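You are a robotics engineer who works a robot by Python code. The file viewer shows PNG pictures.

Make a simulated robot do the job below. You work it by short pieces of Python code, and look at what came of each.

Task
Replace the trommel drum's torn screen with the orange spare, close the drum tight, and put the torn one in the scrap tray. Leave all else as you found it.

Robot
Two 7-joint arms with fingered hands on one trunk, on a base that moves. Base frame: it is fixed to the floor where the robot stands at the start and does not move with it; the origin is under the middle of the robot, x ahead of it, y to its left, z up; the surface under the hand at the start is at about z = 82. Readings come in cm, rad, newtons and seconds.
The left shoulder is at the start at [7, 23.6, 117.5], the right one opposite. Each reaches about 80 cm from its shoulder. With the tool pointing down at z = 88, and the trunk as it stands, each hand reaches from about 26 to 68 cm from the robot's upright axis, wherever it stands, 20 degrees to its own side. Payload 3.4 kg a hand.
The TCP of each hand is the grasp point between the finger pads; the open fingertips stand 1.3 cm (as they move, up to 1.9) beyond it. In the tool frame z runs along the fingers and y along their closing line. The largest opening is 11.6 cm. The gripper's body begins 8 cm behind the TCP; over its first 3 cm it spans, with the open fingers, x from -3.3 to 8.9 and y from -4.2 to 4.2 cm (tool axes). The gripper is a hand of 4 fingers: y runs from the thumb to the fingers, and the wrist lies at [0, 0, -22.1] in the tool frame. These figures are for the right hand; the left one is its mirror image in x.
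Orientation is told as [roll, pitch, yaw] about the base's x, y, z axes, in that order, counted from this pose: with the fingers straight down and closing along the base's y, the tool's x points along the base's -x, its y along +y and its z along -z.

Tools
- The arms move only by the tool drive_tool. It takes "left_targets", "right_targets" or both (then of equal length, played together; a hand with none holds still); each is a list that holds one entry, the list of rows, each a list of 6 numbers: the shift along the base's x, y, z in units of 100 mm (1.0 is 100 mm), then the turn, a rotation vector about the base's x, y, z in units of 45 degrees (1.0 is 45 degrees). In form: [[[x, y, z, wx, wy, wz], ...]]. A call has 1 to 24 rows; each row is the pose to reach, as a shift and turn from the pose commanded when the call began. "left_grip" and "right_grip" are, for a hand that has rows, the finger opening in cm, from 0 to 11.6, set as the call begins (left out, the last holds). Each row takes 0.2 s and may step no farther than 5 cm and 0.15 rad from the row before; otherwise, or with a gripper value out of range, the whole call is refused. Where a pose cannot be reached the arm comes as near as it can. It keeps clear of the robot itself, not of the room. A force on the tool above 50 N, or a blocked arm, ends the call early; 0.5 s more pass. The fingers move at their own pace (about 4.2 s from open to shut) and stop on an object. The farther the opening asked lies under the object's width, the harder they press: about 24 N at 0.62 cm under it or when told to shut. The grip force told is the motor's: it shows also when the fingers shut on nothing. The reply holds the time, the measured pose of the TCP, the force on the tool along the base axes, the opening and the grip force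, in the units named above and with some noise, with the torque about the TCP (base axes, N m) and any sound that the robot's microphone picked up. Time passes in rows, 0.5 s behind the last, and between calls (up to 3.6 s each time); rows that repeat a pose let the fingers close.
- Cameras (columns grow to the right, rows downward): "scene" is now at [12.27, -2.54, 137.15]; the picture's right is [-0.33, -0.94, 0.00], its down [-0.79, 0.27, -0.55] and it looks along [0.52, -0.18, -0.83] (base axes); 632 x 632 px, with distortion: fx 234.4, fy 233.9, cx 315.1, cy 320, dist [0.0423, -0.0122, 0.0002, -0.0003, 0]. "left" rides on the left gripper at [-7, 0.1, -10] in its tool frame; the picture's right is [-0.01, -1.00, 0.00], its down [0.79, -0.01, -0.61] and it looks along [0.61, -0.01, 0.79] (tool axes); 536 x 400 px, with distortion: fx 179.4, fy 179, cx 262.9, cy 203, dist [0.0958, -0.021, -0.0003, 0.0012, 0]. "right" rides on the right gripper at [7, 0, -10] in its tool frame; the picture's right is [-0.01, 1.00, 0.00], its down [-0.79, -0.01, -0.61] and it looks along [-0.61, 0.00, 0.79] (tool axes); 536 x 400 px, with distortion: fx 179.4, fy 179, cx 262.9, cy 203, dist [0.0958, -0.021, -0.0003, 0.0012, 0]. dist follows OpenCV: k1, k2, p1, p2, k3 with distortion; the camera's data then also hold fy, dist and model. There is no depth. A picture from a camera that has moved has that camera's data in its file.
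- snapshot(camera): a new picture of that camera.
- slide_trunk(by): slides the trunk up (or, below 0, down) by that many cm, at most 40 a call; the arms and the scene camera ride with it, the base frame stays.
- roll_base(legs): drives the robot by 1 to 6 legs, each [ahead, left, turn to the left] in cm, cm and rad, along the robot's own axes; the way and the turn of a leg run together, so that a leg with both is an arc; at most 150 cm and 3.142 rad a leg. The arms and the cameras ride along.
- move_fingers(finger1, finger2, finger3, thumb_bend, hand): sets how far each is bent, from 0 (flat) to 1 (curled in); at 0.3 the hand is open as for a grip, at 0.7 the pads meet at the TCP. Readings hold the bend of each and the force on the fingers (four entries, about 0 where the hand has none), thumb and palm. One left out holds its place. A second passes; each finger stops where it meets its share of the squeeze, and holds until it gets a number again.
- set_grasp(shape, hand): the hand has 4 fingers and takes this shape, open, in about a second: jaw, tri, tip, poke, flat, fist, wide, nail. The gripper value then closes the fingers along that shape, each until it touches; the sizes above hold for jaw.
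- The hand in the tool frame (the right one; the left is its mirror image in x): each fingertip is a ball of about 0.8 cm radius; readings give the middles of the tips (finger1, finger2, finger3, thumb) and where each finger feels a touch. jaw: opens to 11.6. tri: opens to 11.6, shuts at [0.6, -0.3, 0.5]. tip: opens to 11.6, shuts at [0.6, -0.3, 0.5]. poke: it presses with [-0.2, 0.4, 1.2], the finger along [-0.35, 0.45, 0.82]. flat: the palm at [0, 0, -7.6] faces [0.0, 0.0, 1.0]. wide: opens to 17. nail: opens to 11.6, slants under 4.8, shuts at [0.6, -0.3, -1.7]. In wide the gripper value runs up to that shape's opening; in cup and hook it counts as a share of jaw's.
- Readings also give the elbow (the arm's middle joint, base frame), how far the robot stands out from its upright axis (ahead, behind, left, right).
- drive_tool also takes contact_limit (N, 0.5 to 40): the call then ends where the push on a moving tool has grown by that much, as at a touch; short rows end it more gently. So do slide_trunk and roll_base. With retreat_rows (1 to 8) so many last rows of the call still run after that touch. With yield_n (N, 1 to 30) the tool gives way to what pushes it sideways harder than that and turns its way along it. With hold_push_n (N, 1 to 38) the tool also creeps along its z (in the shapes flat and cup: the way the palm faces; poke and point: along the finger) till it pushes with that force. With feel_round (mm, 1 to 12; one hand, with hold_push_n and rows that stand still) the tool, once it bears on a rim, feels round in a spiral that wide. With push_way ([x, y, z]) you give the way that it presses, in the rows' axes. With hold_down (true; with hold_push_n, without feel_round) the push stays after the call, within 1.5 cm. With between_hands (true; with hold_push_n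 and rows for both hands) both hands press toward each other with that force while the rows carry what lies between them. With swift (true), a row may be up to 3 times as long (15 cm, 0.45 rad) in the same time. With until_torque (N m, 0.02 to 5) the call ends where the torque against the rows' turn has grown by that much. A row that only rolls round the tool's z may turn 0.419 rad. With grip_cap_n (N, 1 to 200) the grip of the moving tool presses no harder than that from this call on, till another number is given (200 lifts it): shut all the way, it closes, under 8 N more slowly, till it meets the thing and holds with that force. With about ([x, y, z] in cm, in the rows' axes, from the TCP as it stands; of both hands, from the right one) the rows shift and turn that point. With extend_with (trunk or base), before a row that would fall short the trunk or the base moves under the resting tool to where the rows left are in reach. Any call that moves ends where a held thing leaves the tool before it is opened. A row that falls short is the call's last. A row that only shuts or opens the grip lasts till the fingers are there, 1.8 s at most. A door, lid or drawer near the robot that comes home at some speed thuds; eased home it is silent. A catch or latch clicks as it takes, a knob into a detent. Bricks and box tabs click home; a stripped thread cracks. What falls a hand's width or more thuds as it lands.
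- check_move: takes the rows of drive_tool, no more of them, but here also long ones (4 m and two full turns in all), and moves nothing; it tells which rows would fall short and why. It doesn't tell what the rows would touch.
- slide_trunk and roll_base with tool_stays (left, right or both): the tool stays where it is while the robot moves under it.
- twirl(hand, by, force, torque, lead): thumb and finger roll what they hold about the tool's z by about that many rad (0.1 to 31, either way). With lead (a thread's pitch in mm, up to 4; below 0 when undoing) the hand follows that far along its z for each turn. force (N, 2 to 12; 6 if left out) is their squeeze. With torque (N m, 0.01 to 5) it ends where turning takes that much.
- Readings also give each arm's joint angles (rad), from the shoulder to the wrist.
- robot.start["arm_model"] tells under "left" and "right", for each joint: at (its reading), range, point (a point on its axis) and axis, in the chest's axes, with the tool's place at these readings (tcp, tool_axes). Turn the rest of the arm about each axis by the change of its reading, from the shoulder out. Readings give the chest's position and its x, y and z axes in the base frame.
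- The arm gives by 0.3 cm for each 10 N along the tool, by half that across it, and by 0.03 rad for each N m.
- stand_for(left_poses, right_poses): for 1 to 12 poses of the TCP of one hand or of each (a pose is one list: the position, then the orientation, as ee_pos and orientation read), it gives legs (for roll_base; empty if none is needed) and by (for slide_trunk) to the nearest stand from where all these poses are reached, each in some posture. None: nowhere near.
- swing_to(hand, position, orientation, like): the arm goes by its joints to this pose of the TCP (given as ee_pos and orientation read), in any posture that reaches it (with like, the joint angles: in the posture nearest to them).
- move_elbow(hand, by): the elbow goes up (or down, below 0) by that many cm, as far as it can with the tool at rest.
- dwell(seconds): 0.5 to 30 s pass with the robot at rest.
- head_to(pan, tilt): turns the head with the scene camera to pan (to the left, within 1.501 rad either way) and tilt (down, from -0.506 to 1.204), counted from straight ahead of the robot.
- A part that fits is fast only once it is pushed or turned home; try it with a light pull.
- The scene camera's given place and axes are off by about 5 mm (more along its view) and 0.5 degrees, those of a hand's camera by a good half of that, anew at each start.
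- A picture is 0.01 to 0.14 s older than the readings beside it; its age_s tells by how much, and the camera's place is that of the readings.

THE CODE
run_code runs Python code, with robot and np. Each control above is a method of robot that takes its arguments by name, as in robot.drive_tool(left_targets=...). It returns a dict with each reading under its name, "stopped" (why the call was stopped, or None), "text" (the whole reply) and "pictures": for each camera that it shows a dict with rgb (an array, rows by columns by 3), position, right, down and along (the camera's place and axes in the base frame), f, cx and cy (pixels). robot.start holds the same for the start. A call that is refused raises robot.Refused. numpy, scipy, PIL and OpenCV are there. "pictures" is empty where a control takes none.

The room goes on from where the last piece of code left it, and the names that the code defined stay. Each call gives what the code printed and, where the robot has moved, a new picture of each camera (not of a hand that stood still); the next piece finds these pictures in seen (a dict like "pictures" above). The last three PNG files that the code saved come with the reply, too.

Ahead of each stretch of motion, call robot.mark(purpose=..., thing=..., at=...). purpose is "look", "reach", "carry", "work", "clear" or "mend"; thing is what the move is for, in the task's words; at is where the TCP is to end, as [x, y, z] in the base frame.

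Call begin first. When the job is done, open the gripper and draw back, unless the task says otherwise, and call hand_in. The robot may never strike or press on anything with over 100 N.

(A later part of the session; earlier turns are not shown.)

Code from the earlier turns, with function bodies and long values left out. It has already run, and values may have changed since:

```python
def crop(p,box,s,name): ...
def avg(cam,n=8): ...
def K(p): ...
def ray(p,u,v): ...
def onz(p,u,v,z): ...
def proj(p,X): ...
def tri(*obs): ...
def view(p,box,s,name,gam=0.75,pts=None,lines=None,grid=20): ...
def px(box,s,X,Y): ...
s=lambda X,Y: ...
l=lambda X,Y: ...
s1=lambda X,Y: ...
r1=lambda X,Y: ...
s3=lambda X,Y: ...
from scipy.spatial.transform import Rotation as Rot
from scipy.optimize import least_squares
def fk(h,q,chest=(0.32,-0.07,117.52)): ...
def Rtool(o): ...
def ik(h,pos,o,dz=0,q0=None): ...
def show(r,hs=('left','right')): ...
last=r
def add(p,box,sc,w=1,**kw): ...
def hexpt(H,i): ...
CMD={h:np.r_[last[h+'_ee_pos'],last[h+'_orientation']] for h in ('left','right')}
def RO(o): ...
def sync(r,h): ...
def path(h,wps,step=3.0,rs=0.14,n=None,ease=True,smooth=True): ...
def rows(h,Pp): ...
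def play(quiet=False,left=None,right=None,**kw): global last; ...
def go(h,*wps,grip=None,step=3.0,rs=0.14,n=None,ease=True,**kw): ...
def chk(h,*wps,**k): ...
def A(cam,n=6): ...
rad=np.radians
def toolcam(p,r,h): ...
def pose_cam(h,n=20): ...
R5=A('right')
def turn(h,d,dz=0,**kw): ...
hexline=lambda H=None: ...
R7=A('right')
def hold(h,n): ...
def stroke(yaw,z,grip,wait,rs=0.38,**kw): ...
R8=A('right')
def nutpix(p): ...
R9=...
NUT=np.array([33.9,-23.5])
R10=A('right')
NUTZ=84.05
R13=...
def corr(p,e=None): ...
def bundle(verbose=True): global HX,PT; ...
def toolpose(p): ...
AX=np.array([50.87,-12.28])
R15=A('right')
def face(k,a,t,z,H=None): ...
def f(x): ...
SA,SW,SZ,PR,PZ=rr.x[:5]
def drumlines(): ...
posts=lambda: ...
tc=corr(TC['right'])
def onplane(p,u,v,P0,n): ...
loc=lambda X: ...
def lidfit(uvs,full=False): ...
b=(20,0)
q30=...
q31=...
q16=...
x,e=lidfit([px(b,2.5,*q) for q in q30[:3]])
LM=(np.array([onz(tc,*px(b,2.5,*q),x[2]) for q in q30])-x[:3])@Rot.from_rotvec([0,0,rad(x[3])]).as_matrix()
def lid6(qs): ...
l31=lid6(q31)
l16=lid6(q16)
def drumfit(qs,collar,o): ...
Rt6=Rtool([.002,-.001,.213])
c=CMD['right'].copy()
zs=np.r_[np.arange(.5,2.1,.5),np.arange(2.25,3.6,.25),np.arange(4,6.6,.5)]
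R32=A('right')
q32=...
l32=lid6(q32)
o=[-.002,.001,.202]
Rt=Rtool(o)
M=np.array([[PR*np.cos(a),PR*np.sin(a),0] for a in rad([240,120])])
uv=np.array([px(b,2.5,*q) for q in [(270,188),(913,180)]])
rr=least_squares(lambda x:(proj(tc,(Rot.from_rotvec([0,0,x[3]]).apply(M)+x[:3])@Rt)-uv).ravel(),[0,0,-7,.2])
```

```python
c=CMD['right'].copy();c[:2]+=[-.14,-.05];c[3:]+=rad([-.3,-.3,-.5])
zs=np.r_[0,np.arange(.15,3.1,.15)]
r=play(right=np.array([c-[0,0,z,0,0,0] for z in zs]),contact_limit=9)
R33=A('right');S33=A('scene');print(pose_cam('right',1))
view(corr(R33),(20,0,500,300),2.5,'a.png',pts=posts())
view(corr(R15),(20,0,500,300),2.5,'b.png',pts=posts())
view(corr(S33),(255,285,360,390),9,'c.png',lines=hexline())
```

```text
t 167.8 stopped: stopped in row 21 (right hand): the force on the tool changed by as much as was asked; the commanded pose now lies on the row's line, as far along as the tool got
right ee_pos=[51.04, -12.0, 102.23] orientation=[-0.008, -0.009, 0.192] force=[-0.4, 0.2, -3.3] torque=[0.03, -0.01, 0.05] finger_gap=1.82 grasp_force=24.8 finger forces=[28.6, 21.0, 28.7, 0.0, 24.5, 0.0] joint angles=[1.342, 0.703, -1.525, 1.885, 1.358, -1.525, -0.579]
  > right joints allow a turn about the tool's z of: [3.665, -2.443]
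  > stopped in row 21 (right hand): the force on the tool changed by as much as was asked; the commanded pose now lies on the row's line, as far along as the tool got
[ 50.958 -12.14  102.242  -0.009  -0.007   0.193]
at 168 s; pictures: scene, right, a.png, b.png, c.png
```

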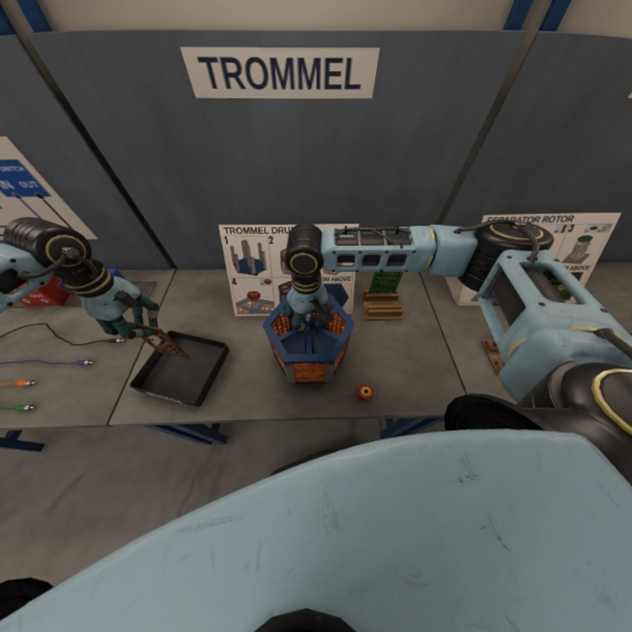

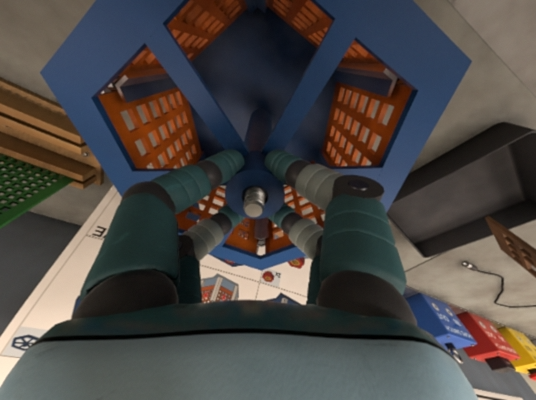

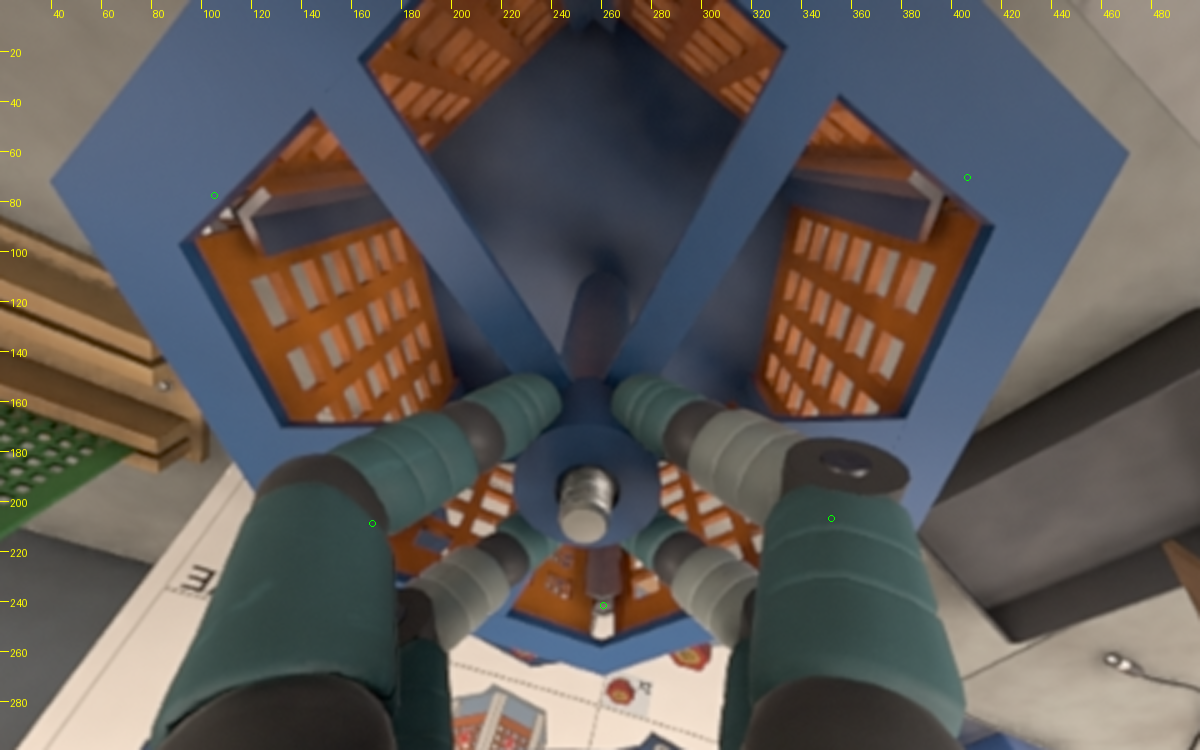

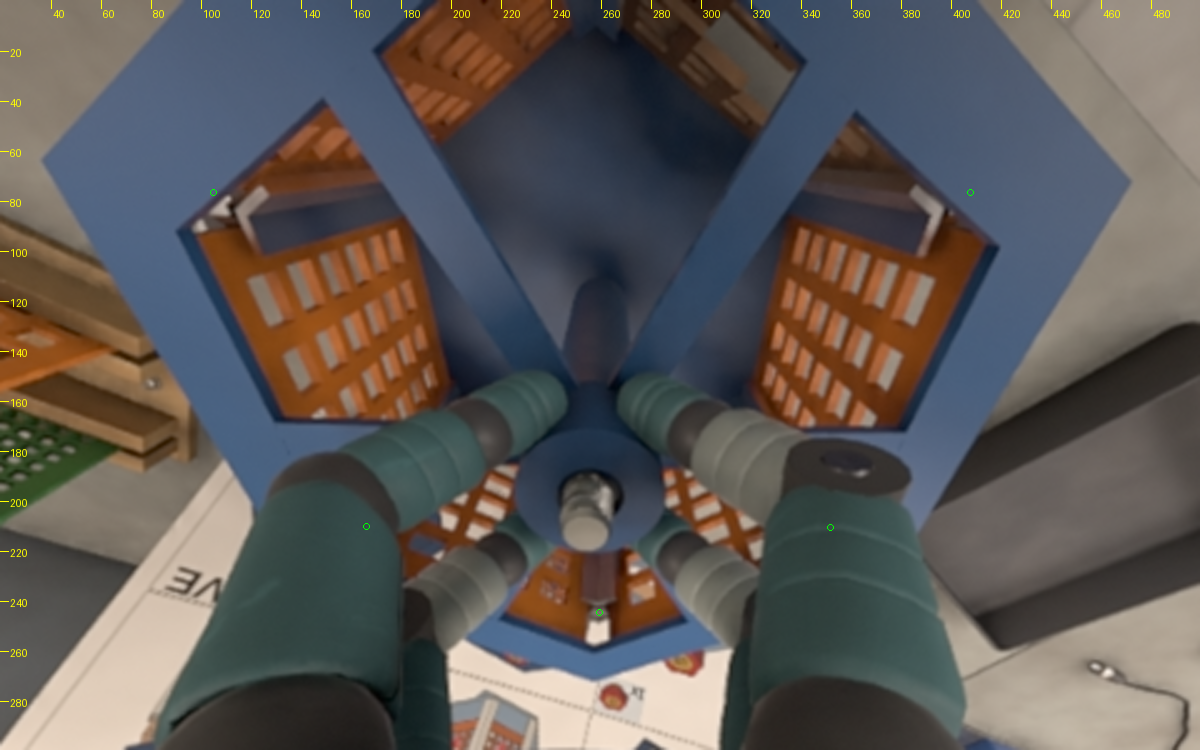

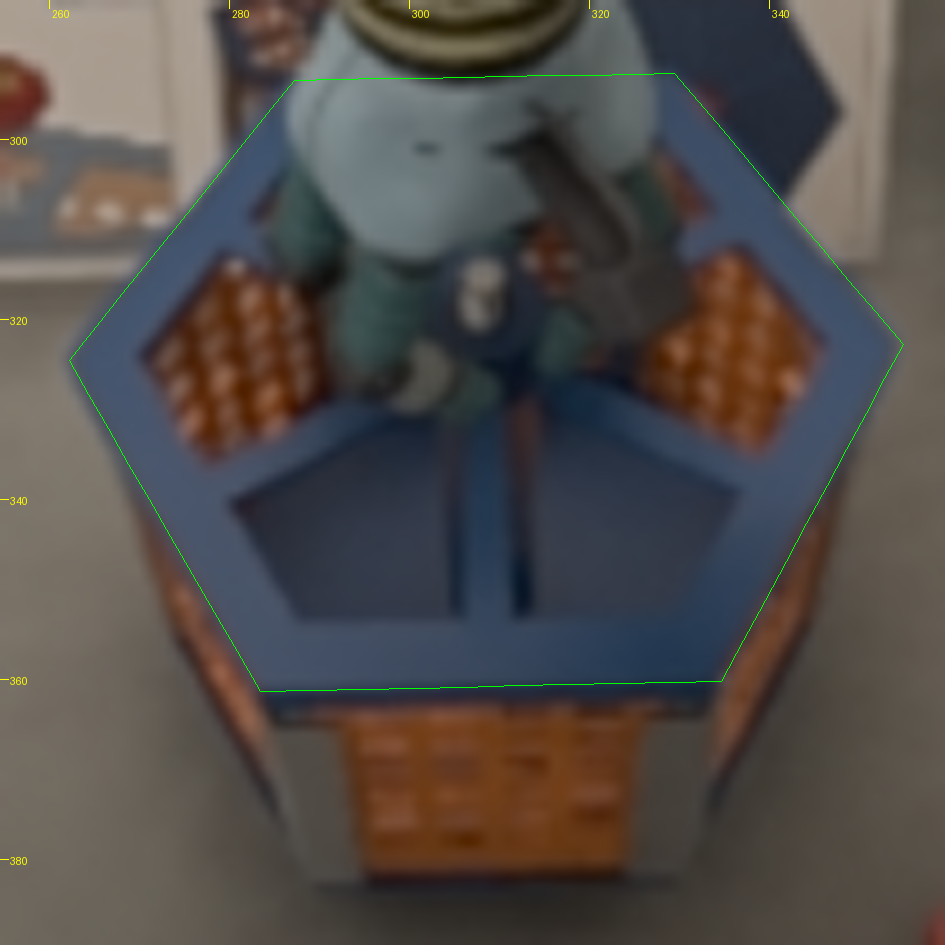

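```python
CMD['right'][:3]=[50.95,-12.12,102.23]
robot.mark(purpose='clear',thing="the drum's lid",at=[*AX,107.3])
r=play(right=np.vstack([hold('right',4)-[0,0,.1,0,0,0],path('right',[[*AX,107.3,0,0,rad(12)]],step=1.5)]),right_grip=4.5)
R34=A('right');view(corr(R34),(90,20,430,260),3.5,'a.png')
CMD['right'][3:]=np.mean([last['right_orientation'],pose_cam('right',1)[3:],CMD['right'][3:]],0)
robot.mark(purpose='reach',thing="the drum's red nut",at=[*NUT,NUTZ])
W=[[44,-21,108,0,0,rad(28)],[38,-28,102,0,0,rad(50)],[35.5,-26,94,0,0,rad(66)],[*NUT,88,0,0,rad(72)]]
Pp=path('right',W);t=robot.check_move(right_targets=[rows('right',Pp)])['text'];print(t)
if t.startswith('every'): r=play(right=Pp)
R35=A('right');S35=A('scene');print(pose_cam('right',1))
view(corr(R35),(160,80,360,260),5,'b.png',pts=[[*NUT,NUTZ+.25]])
view(corr(S35),(255,285,360,390),9,'c.png',lines=hexline())
```

```text
t 171.0 stopped: None
right ee_pos=[50.98, -12.3, 107.42] orientation=[-0.002, -0.002, 0.211] force=[-0.1, 0.6, 0.3] torque=[0.01, -0.03, 0.01] finger_gap=4.58 grasp_force=0.0 finger forces=[0.0, 0.0, 0.0, 0.0, 0.0, 0.0] joint angles=[1.414, 0.716, -1.45, 1.908, 1.459, -1.625, -0.597]
  > right joints allow a turn about the tool's z of: [3.665, -2.269]
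every row is in reach
right fingertips at the last pose, as now bent (base frame): [[30.4, -24.4, 87.4], [31.6, -20.8, 87.6], [37.5, -22.6, 87.4], [36.3, -26.3, 87.4]]
t 174.4 stopped: None
right ee_pos=[34.15, -23.55, 87.9] orientation=[0.007, -0.004, 1.263] force=[0.2, -1.2, 0.3] torque=[-0.03, 0.01, 0.03] finger_gap=4.58 grasp_force=0.0 finger forces=[0.1, 0.0, 0.0, 0.0, 0.0, 0.1] joint angles=[0.977, 1.232, -1.812, 2.293, 0.843, -1.145, -1.583]
  > right joints allow a turn about the tool's z of: [4.712, -1.571]
[ 33.991 -23.463  87.933   0.     -0.002   1.262]
at 174 s; pictures: scene, right, a.png, b.png, c.png
```

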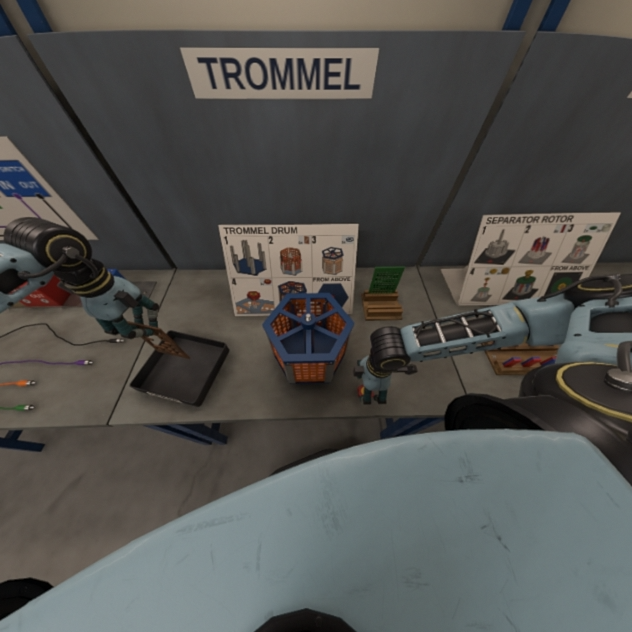

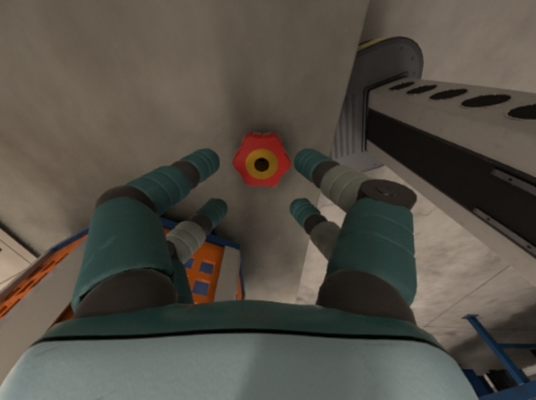

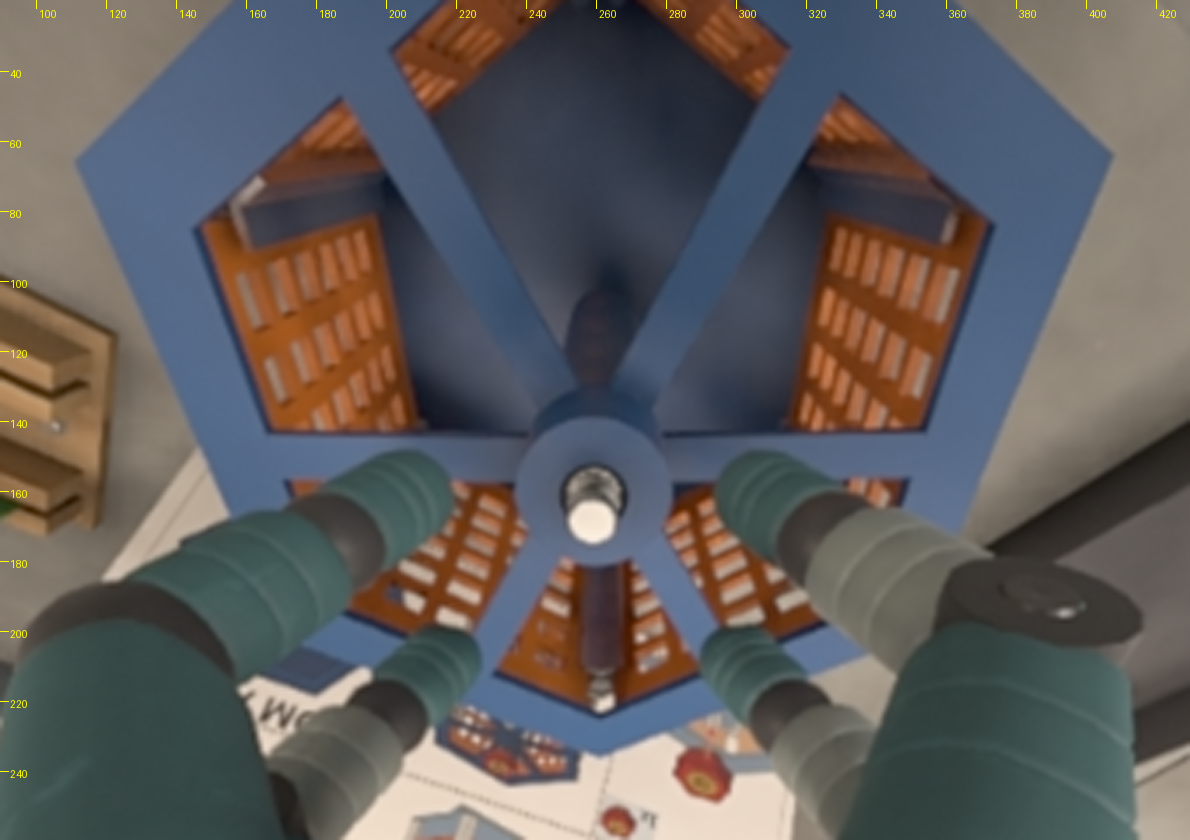

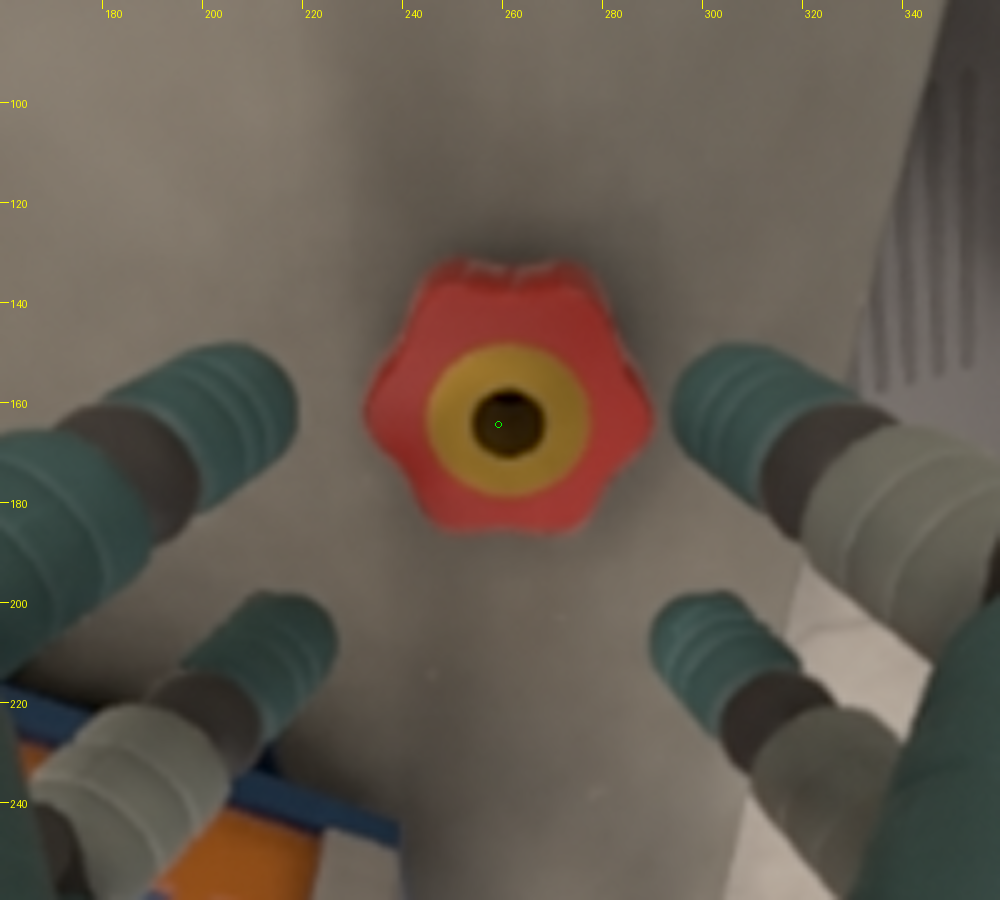

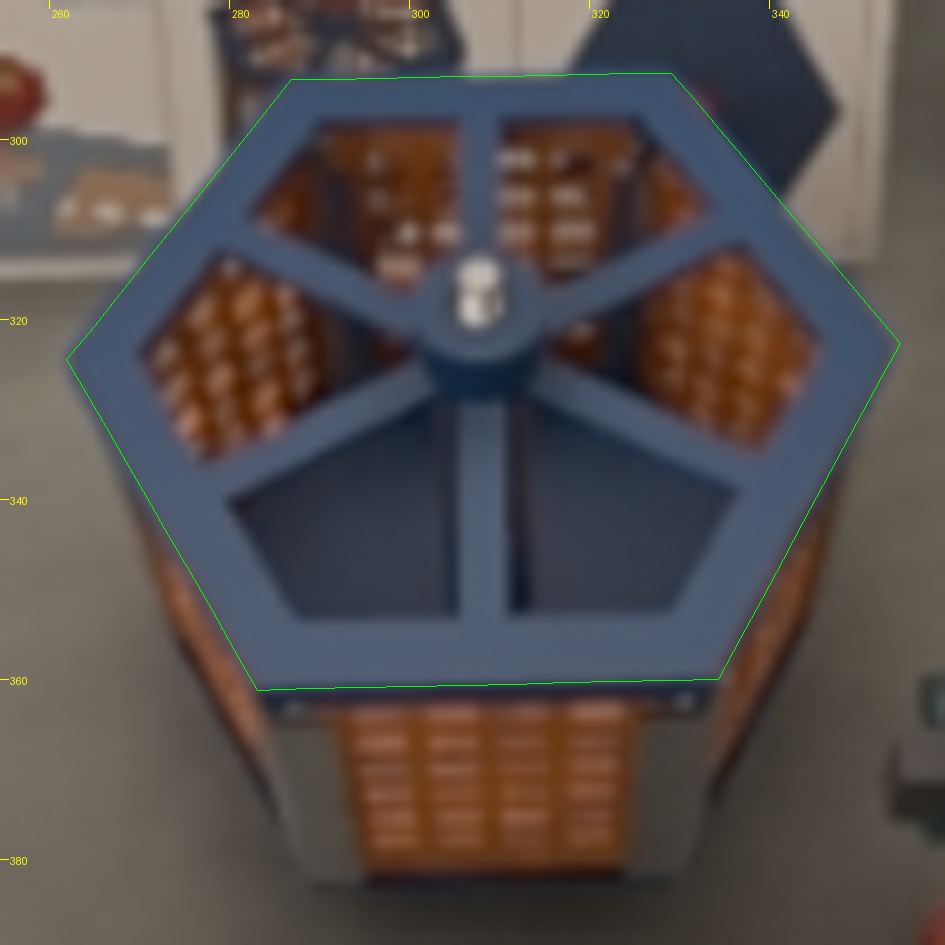

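```python
CMD['right'][:3]=np.mean([last['right_ee_pos'],pose_cam('right',1)[:3],CMD['right'][:3]],0)
m=onz(tc,*px((160,80),5,508.5,424),CMD['right'][2]-NUTZ-.25);print(m)
g=CMD['right'].copy();g[:2]+=(Rtool(g[3:])@m)[:2];g[2]=NUTZ;print(g)
r=go('right',g,step=1.1)
r=go('right',g,grip=0,n=7,grip_cap_n=20)
R36=A('right');print(nutpix(R36))
if not r['stopped'] and r['right_finger_gap']>2 and min(np.array(r['right_finger forces'])[[0,1,2,4]])>4:
    robot.mark(purpose='carry',thing="the drum's red nut",at=[*AX,106])
    W=[[*g[:2],87.5],[35.5,-26,93.5,0,0,rad(74)],[38,-28.5,102,0,0,rad(85)],[44,-22,108.5,0,0,rad(108)],[*AX,109,0,0,rad(132)]]
    Pp=path('right',W,step=2.6);t=robot.check_move(right_targets=[rows('right',Pp)])['text'];print(t)
    if t.startswith('every'): r=play(right=Pp)
R37=A('right');S37=A('scene');print(pose_cam('right',1),nutpix(R37))
view(corr(R37),(110,40,410,250),4,'a.png')
view(corr(R10),(110,40,410,250),4,'b.png')
view(corr(R37),(210,115,305,225),9,'c.png',grid=10)
```

```text
[0.075 0.246 3.644]
[ 33.756 -23.5    84.05    0.      0.      1.257]
t 175.8 stopped: None
right ee_pos=[33.68, -23.56, 84.08] orientation=[0.005, -0.004, 1.262] force=[-0.1, 0.2, -0.4] torque=[-0.01, -0.01, 0.01] finger_gap=4.58 grasp_force=0.1 finger forces=[0.1, 0.0, 0.1, 0.0, 0.1, 0.0] joint angles=[0.904, 1.168, -1.84, 2.185, 0.766, -1.066, -1.56]
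  > right joints allow a turn about the tool's z of: [4.712, -1.745]
t 178.4 stopped: None
right ee_pos=[33.7, -23.57, 84.07] orientation=[0.005, -0.006, 1.262] force=[-0.3, 0.0, 0.2] torque=[-0.02, -0.05, -0.02] finger_gap=2.37 grasp_force=19.8 finger forces=[19.0, 18.5, 18.3, 0.1, 18.8, 0.0] joint angles=[0.904, 1.168, -1.84, 2.185, 0.766, -1.066, -1.56]
  > right joints allow a turn about the tool's z of: [4.712, -1.745]
[258.5 193.2  30.3  37.8]
every row is in reach
right fingertips at the last pose, as now bent (base frame): [[50.7, -14.9, 108.6], [48.0, -12.2, 108.6], [50.8, -9.7, 108.6], [53.2, -12.6, 108.7]]
t 182.6 stopped: None
right ee_pos=[50.8, -12.44, 108.89] orientation=[0.005, 0.002, 2.307] force=[0.5, 0.4, -0.1] torque=[0.01, 0.05, -0.04] finger_gap=2.31 grasp_force=20.2 finger forces=[18.1, 19.6, 19.2, 0.1, 18.7, 0.0] joint angles=[1.459, 0.721, -1.456, 1.916, 1.503, -1.639, -2.69]
  > right joints allow a turn about the tool's z of: [5.76, -0.175]
[ 50.797 -12.588 108.894  -0.      0.005   2.307] [258.5 193.7  34.3  41.3]
at 183 s; pictures: scene, right, a.png, b.png, c.png
```

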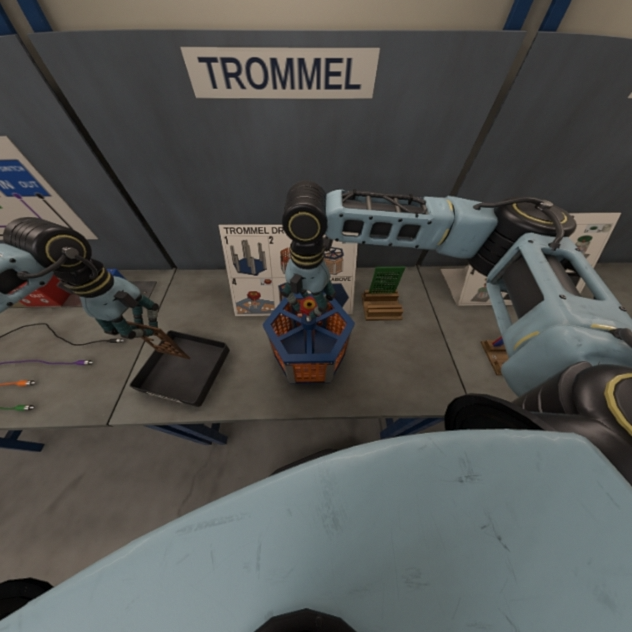

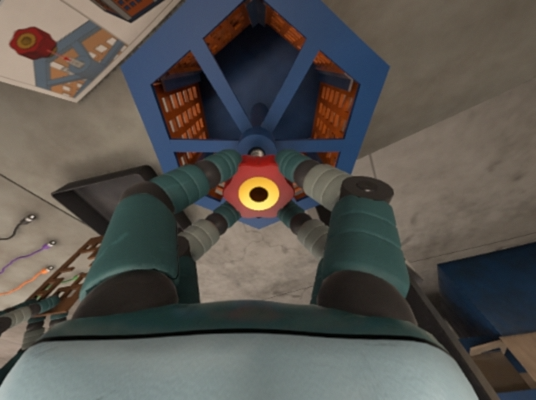

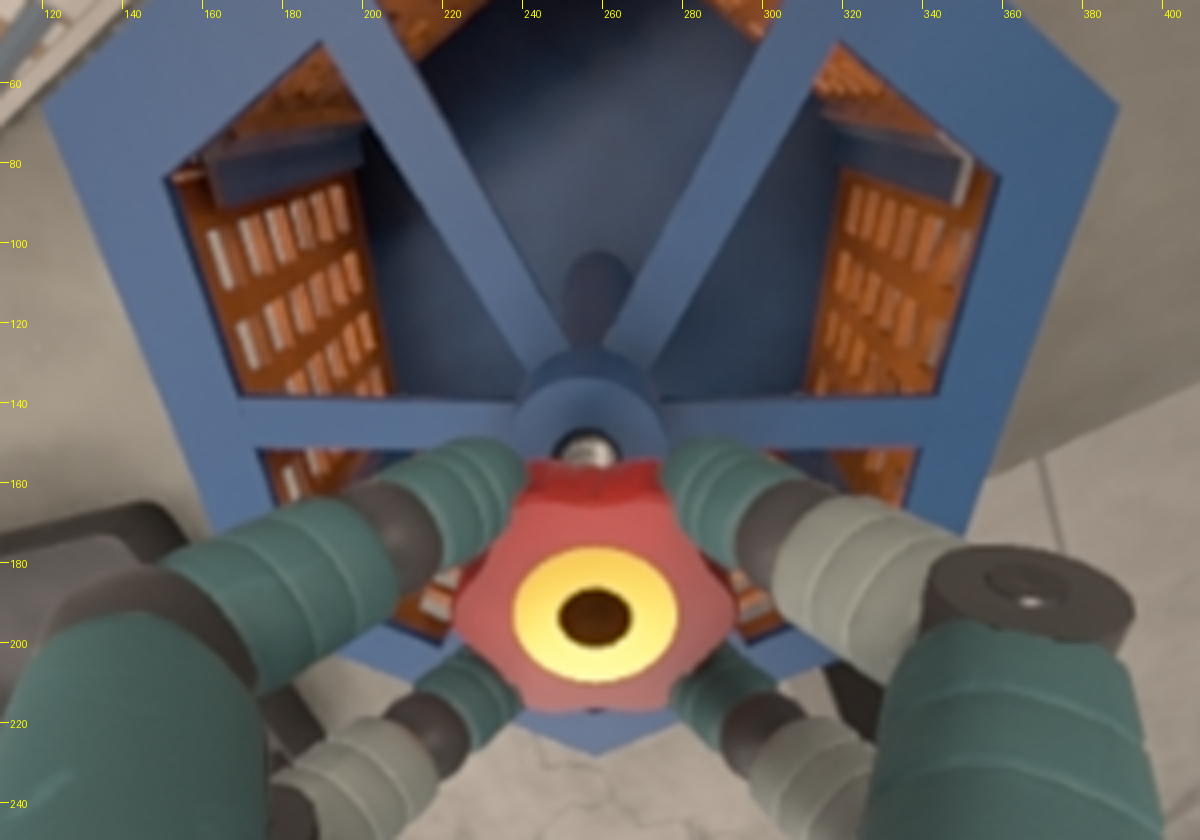

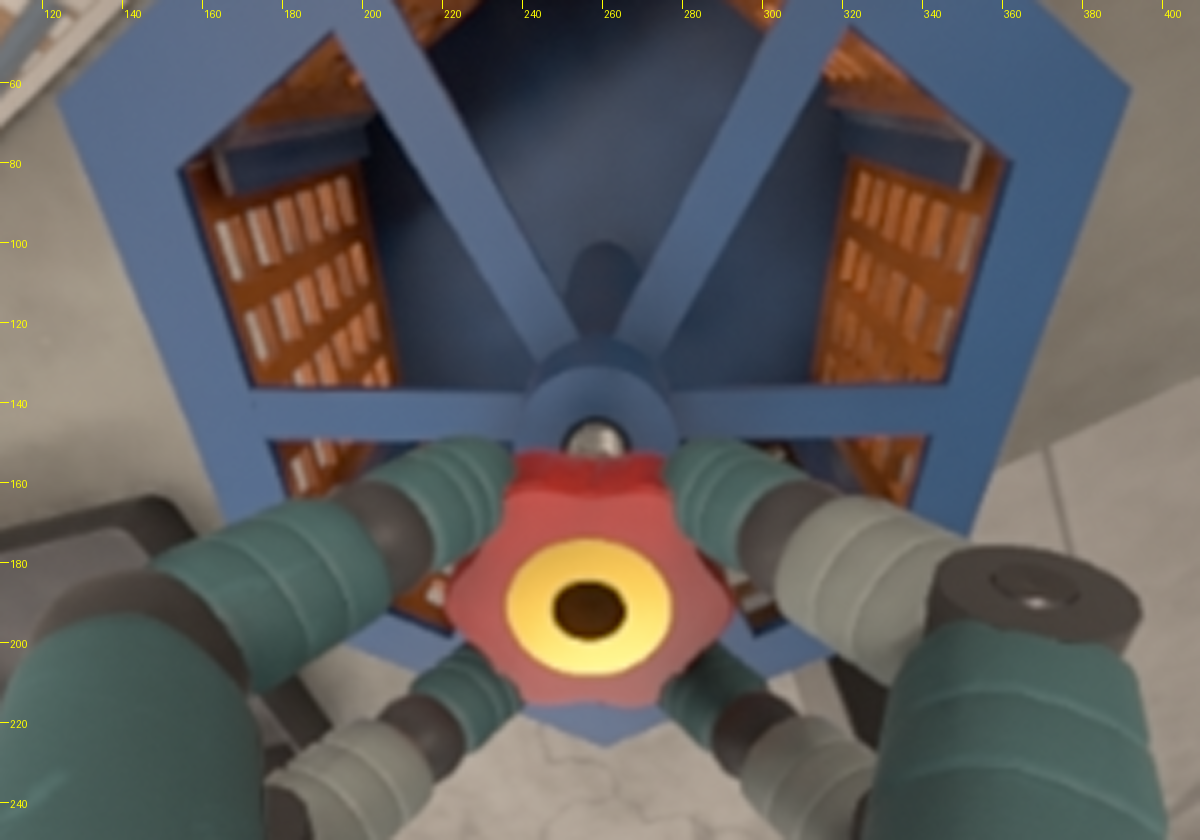

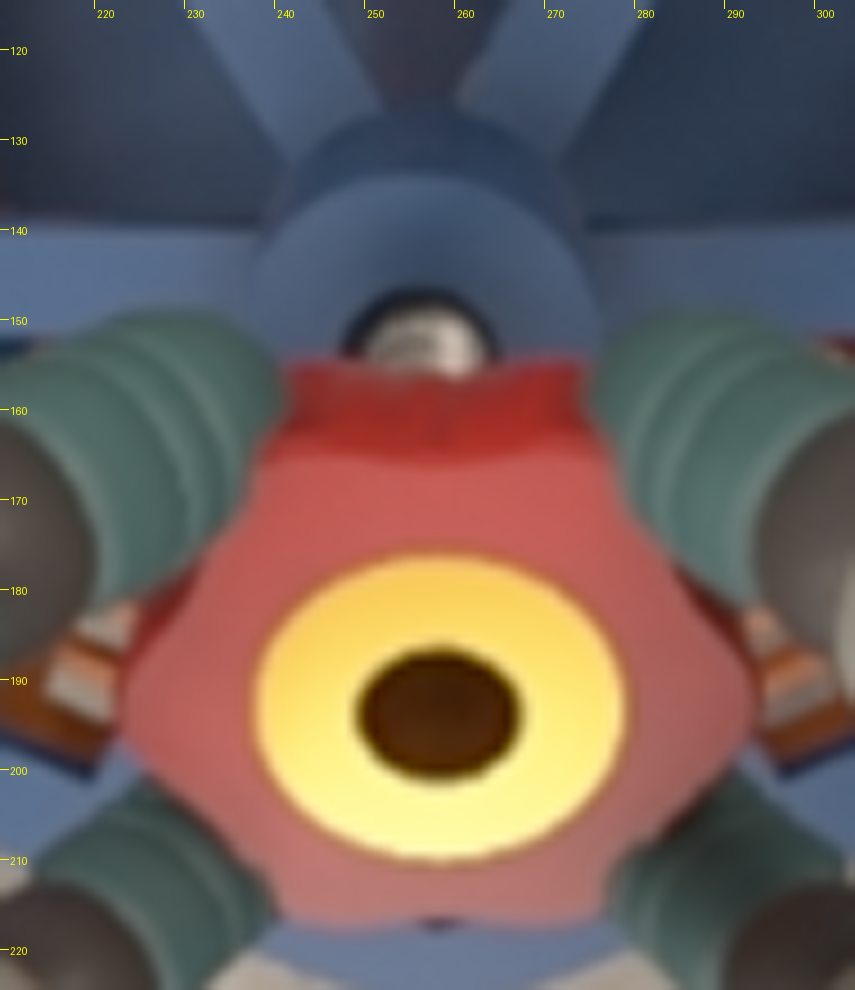

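```python
b=(110,40)
x37,_=lidfit([px(b,4,*q) for q in [(42,106),(1121,106),(596,757)]]);x10,_=lidfit([px(b,4,*q) for q in [(56,97),(1132,89),(606,747)]])
n37=onz(tc,258.5,193.7,-.25);n10=onz(tc,257.1,191.9,-.25)
print(x37,x10,n37,n10)
print('hole',onz(tc,*px(b,4,587,428),x37[2]-2.3),onz(tc,*px(b,4,597,417),x10[2]-2.3))
d_abs=x37[:2]-n37[:2];d_rel=d_abs-(x10[:2]-n10[:2]);print(d_abs,d_rel)
```

```text
[-0.13  -0.243  8.233  0.273] [ 0.062 -0.003  8.468 -0.035] [-0.155  0.097 -0.25 ] [-0.011  0.009 -0.25 ]
hole [ 0.694 -0.208  5.933] [0.853 0.014 6.168]
[ 0.025 -0.34 ] [-0.048 -0.329]
at 183 s; pictures: none, as the robot has not moved
```

```python
CMD['right'][2]=108.87
c=CMD['right'].copy();c[:3]+=Rtool(c[3:])@[0,-.325,0]
zs=np.r_[.3,.8,1.3,1.7,np.arange(2.0,3.9,.12)]
r=play(right=np.array([c-[0,0,z,0,0,0] for z in zs]),contact_limit=4)
R38=A('right');print(pose_cam('right',1),nutpix(R38),c)
view(corr(R38),(80,40,440,260),3.4,'a.png')
```

```text
t 186.2 stopped: stopped in row 16 (right hand): the force on the tool changed by as much as was asked; the commanded pose now lies on the row's line, as far along as the tool got
right ee_pos=[50.94, -12.2, 106.21] orientation=[0.005, 0.0, 2.307] force=[0.3, -2.2, -0.5] torque=[-0.03, 0.04, -0.02] finger_gap=2.31 grasp_force=20.3 finger forces=[19.9, 18.9, 20.5, 0.2, 17.8, 0.0] joint angles=[1.424, 0.705, -1.501, 1.892, 1.456, -1.585, -2.695]
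  > right joints allow a turn about the tool's z of: [5.76, -0.175]
  > stopped in row 16 (right hand): the force on the tool changed by as much as was asked; the commanded pose now lies on the row's line, as far along as the tool got
[ 50.944 -12.179 106.29    0.      0.003   2.307] [258.  193.8  34.4  41.4] [ 51.112 -12.063 108.87    0.      0.      2.304]
at 186 s; pictures: scene, right, a.png
```

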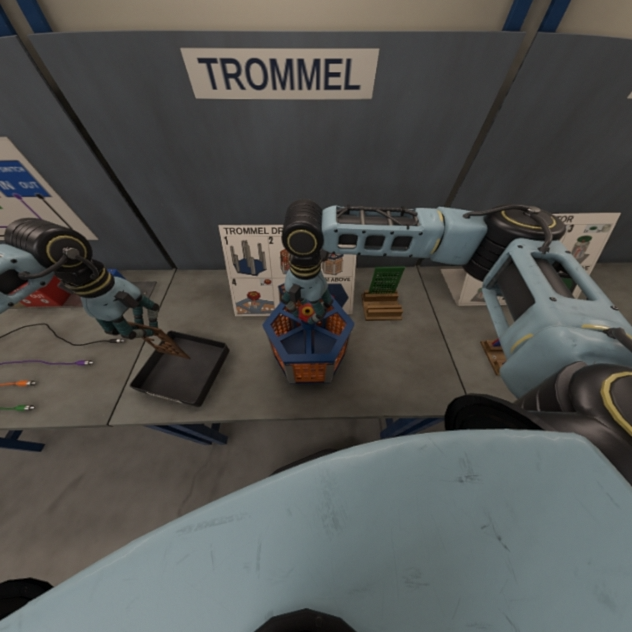

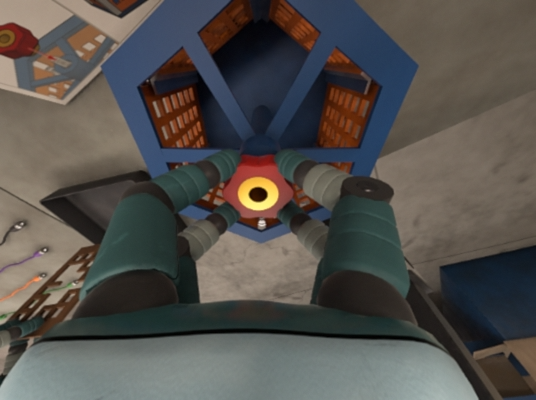

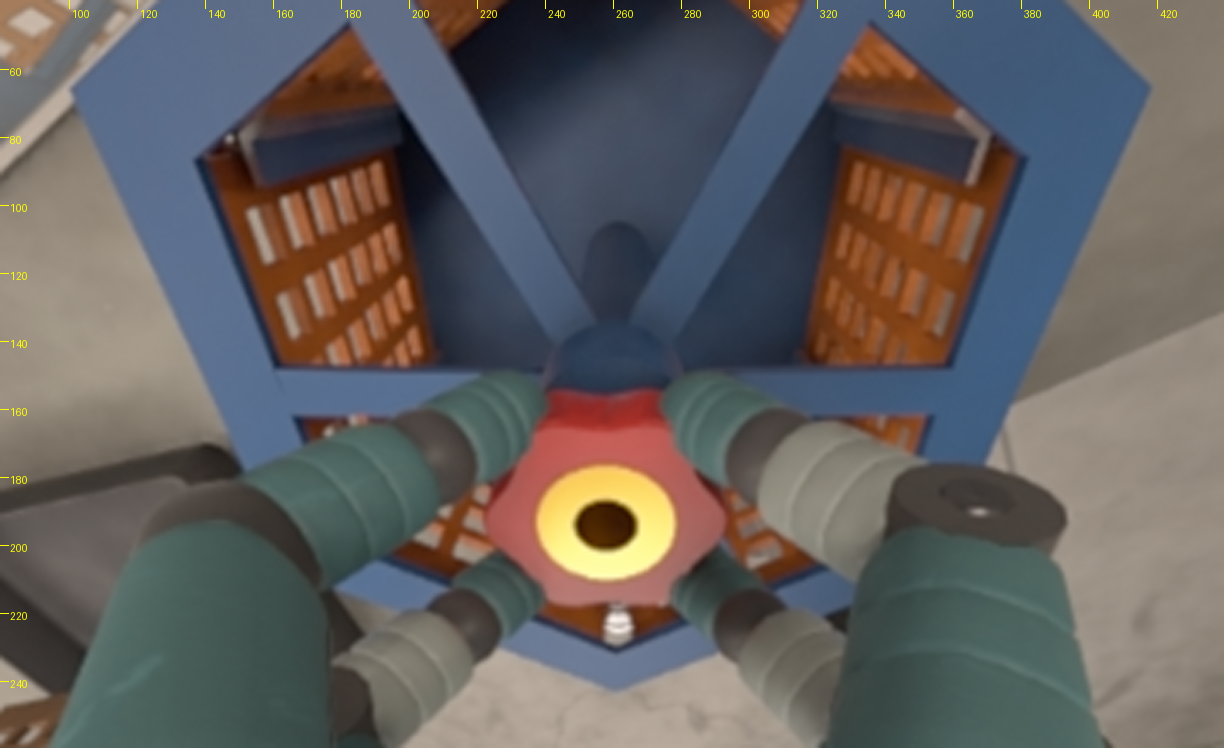

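```python
from scipy.ndimage import map_coordinates,gaussian_filter
def lidauto(p,x0):
    a=p['rgbf'];bl=gaussian_filter(a[...,2]-a[...,0],.6);x=np.array(x0,float)
    C=lambda d:np.array([12*np.cos(rad(d)),12*np.sin(rad(d)),0])
    segs=[(C(-60),C(-120),.03,.3),(C(-60),C(0),.03,.25),(C(60),C(120),.03,.3),(C(60),C(0),.03,.25),(C(180),C(120),.04,.25),(C(180),C(-120),.04,.25)]
    M=np.array([u+(v-u)*t for u,v,t0,t1 in segs for t in np.linspace(t0,t1,12)]);Dn=np.array([(v-u)*.01 for u,v,_,_ in segs for t in range(12)])
    pr=lambda x,M:proj(tc,Rot.from_rotvec([0,0,rad(x[3])]).apply(M)+x[:3])
    for w in (10,4,3):
        uv=pr(x,M);t=pr(x,M+Dn)-uv;n=np.c_[-t[:,1],t[:,0]];n/=np.linalg.norm(n,axis=1)[:,None];n*=np.sign(((uv-pr(x,np.zeros((1,3))))*n).sum(1))[:,None]
        s=np.arange(-w,w,.1);S=uv[:,None]+s[None,:,None]*n[:,None]
        v=map_coordinates(bl,[S[...,1],S[...,0]],order=3,mode='nearest');e=uv+n*s[np.argmin(np.gradient(v,axis=1),1)][:,None]
        r=least_squares(lambda x:((pr(x,M)-e)*n).sum(1),x,loss='soft_l1',f_scale=.5);x=r.x
    return x,round(float(np.median(abs(r.fun))),2)
for n,p,z in [('R5',R5,4.2),('R7',R7,4.4),('R8',R8,4.6),('R9',R9,5.3),('R10',R10,8.4),('R37',R37,8.2),('R38',R38,5.6)]:
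    q=nutpix(p);print(n,*lidauto(p,[0,0,z,0]),q,onz(tc,*q[:2],-.25))
```

```text
R5 [ 0.061 -0.014  4.127 -0.055] 0.2 [256.6 191.6  31.4  37.7] [ 0.013 -0.023 -0.25 ]
R7 [ 0.07  -0.032  4.277 -0.169] 0.18 [257.2 191.9  35.   41.8] [-0.011  0.015 -0.25 ]
R8 [-0.061  0.043  4.491 -0.146] 0.11 [257.6 192.8  34.3  41.4] [-0.083  0.04  -0.25 ]
R9 [ 0.032 -0.     5.267 -0.165] 0.1 [257.  191.9  34.4  41.3] [-0.011  0.002 -0.25 ]
R10 [ 0.047  0.001  8.426 -0.1  ] 0.09 [257.1 191.9  34.3  41.3] [-0.011  0.009 -0.25 ]
R37 [-0.135 -0.254  8.197  0.265] 0.1 [258.5 193.7  34.3  41.3] [-0.155  0.097 -0.25 ]
R38 [-0.058  0.117  5.542  0.23 ] 0.09 [258.  193.8  34.4  41.4] [-0.163  0.064 -0.25 ]
at 186 s; pictures: none, as the robot has not moved
```

```python
c=CMD['right'].copy();c[:3]+=Rtool(c[3:])@[.05,.045,0]
r=play(right=[c]*8,hold_push_n=4)
R39=A('right');print(pose_cam('right',1));q=nutpix(R39);print(*lidauto(R39,[0,0,5.2,0]),q,onz(tc,*q[:2],-.25))
```

```text
t 187.9 stopped: None
right ee_pos=[51.11, -12.16, 106.04] orientation=[0.005, 0.002, 2.307] force=[-0.7, -1.6, 3.7] torque=[-0.03, 0.04, -0.04] finger_gap=2.31 grasp_force=20.1 finger forces=[20.3, 19.4, 20.3, 0.1, 17.8, 0.0] joint angles=[1.422, 0.707, -1.501, 1.892, 1.454, -1.583, -2.697]
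  > right joints allow a turn about the tool's z of: [5.76, -0.175]
[ 50.98  -12.213 106.11    0.      0.004   2.306]
[-0.086  0.067  5.465  0.234] 0.1 [258.  193.9  34.4  41.4] [-0.171  0.064 -0.25 ]
at 188 s; pictures: scene
```

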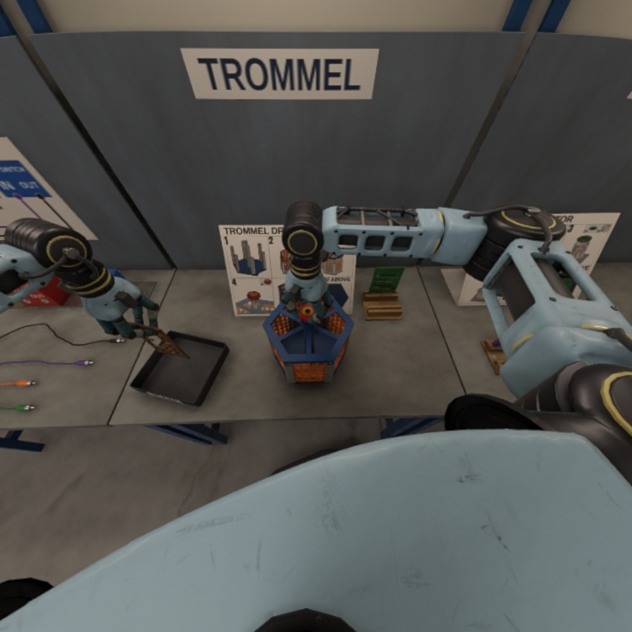

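```python
def circfit(p,c0,r0,chan,sign,fixz=True,w=3,angs=None):
    a=gaussian_filter(chan(p['rgbf']),.5);x=np.r_[c0,r0].astype(float);an=np.linspace(0,2*np.pi,60,endpoint=False) if angs is None else rad(angs)
    pr=lambda x,d=0:proj(tc,x[:3]+(x[3]+d)*np.c_[np.cos(an),np.sin(an),0*an])
    idx=[0,1,3] if fixz else [0,1,2]
    for it in range(3):
        uv=pr(x);n=pr(x,.01)-uv;n/=np.linalg.norm(n,axis=1)[:,None];s=np.arange(-w,w,.05);S=uv[:,None]+s[None,:,None]*n[:,None]
        v=map_coordinates(a,[S[...,1],S[...,0]],order=3);e=uv+n*s[np.argmax(sign*np.gradient(v,axis=1),1)][:,None]
        def f(y):
            xx=x.copy();xx[idx]=y;return ((pr(xx)-e)*n).sum(1)
        r=least_squares(f,x[idx],loss='soft_l1',f_scale=.2);x[idx]=r.x
    return x,round(float(np.median(abs(r.fun))),2)
G=lambda a:a[...,1];BR=lambda a:a[...,1]-a[...,2]
for n,p,z in [('R13',R13,6.5),('R34',R34,6.7)]:
    x,_=lidauto(p,[0,.1,z,0]);s_,e=circfit(p,[x[0],x[1],x[2]-3.77],.56,G,-1);print(n,x,s_,e,'stud-lid world',(Rtool([0,0,rad(12)])@np.r_[s_[:2]-x[:2],0])[:2])
for n,p in [('R7',R7),('R8',R8),('R9',R9),('R10',R10),('R37',R37),('R39',R39)]:
    q=nutpix(p);c0=onz(tc,*q[:2],-.25);print(n,*circfit(p,c0,1.33,BR,-1,False),*circfit(p,c0,.6,G,1))
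S39=A('scene',10);view(corr(S39),(285,290,335,335),20,'a.png',grid=5)
```

```text
R13 [-0.111  0.228  6.46   0.163] [-0.071  0.206  2.69   0.508] 0.04 stud-lid world [-0.034 -0.031]
R34 [-0.024  0.105  6.682  0.085] [0.051 0.061 2.912 0.512] 0.05 stud-lid world [-0.064 -0.058]
R7 [ 0.056  0.008 -0.42   1.33 ] 0.05 [-0.056  0.    -0.25   0.611] 0.05
R8 [-0.061  0.027 -0.357  1.33 ] 0.05 [-0.13   0.022 -0.25   0.612] 0.06
R9 [-0.035 -0.011 -0.29   1.33 ] 0.04 [-0.054 -0.01  -0.25   0.601] 0.05
R10 [-0.034 -0.011 -0.291  1.33 ] 0.05 [-0.054 -0.011 -0.25   0.603] 0.05
R37 [-0.154  0.09  -0.332  1.33 ] 0.11 [-0.201  0.084 -0.25   0.605] 0.05
R39 [-0.157  0.053 -0.342  1.33 ] 0.04 [-0.212  0.047 -0.25   0.605] 0.07
at 188 s; pictures: a.png
```

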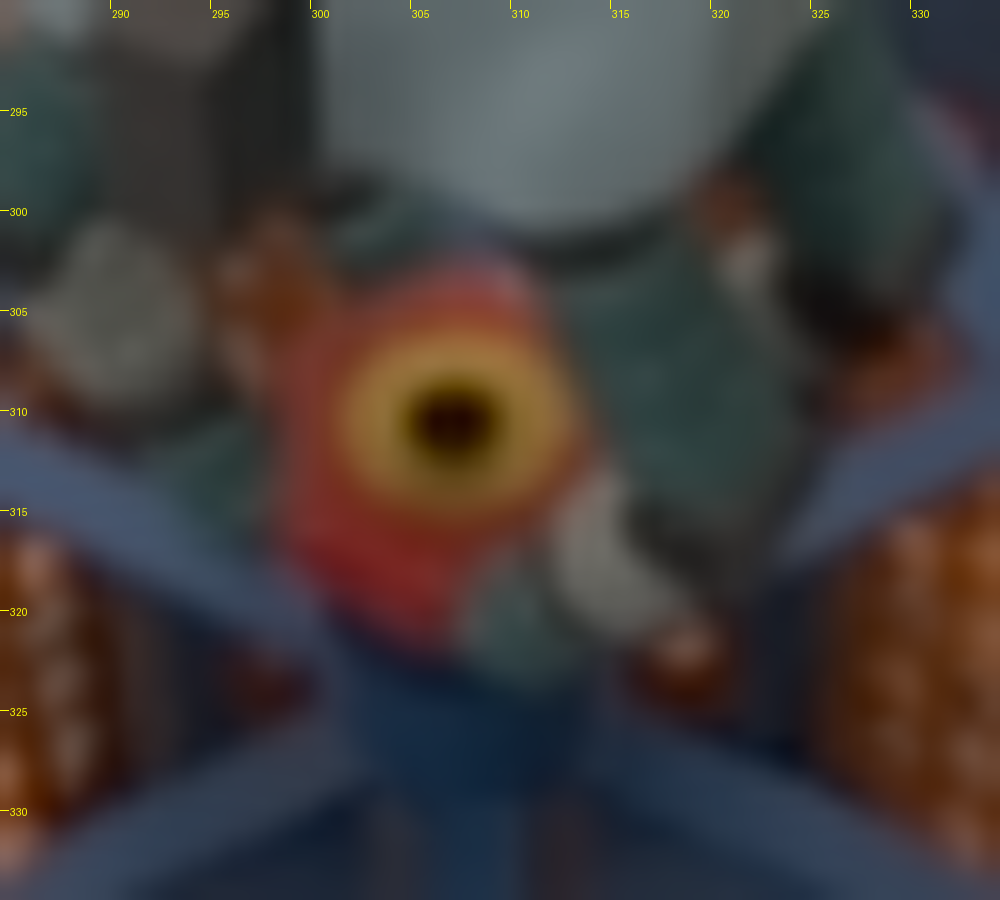

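```python
c=CMD['right'].copy();c[:3]+=Rtool(c[3:])@[.05,.065,0]
r=play(right=[c]*7,hold_push_n=6)
def nutstate(n=4,z=None):
    global RN
    RN=A('right',n);q=nutpix(RN);x,e=lidauto(RN,[0,0,last['right_ee_pos'][2]-100.65,(np.degrees(last['right_orientation'][2])-12+30)%60-30]);c_,e2=circfit(RN,onz(tc,*q[:2],-.25),1.33,BR,-1,False)
    print('lid',x,e,'nut',c_,e2,'lid-nut',x[:3]-c_[:3]);return x,c_
x,c_=nutstate()
```

```text
t 189.5 stopped: None
right ee_pos=[51.06, -12.28, 105.48] orientation=[0.005, -0.001, 2.307] force=[-0.8, -2.0, 4.0] torque=[0.03, 0.05, -0.01] finger_gap=2.31 grasp_force=19.9 finger forces=[20.0, 20.2, 20.9, 0.0, 17.7, 0.0] joint angles=[1.412, 0.71, -1.506, 1.89, 1.443, -1.573, -2.702]
  > right joints allow a turn about the tool's z of: [5.76, -0.175]
lid [-0.144  0.     4.911  0.221] 0.01 nut [-0.141  0.048 -0.365  1.33 ] 0.06 lid-nut [-0.003 -0.047  5.276]
at 190 s; pictures: scene, right
```

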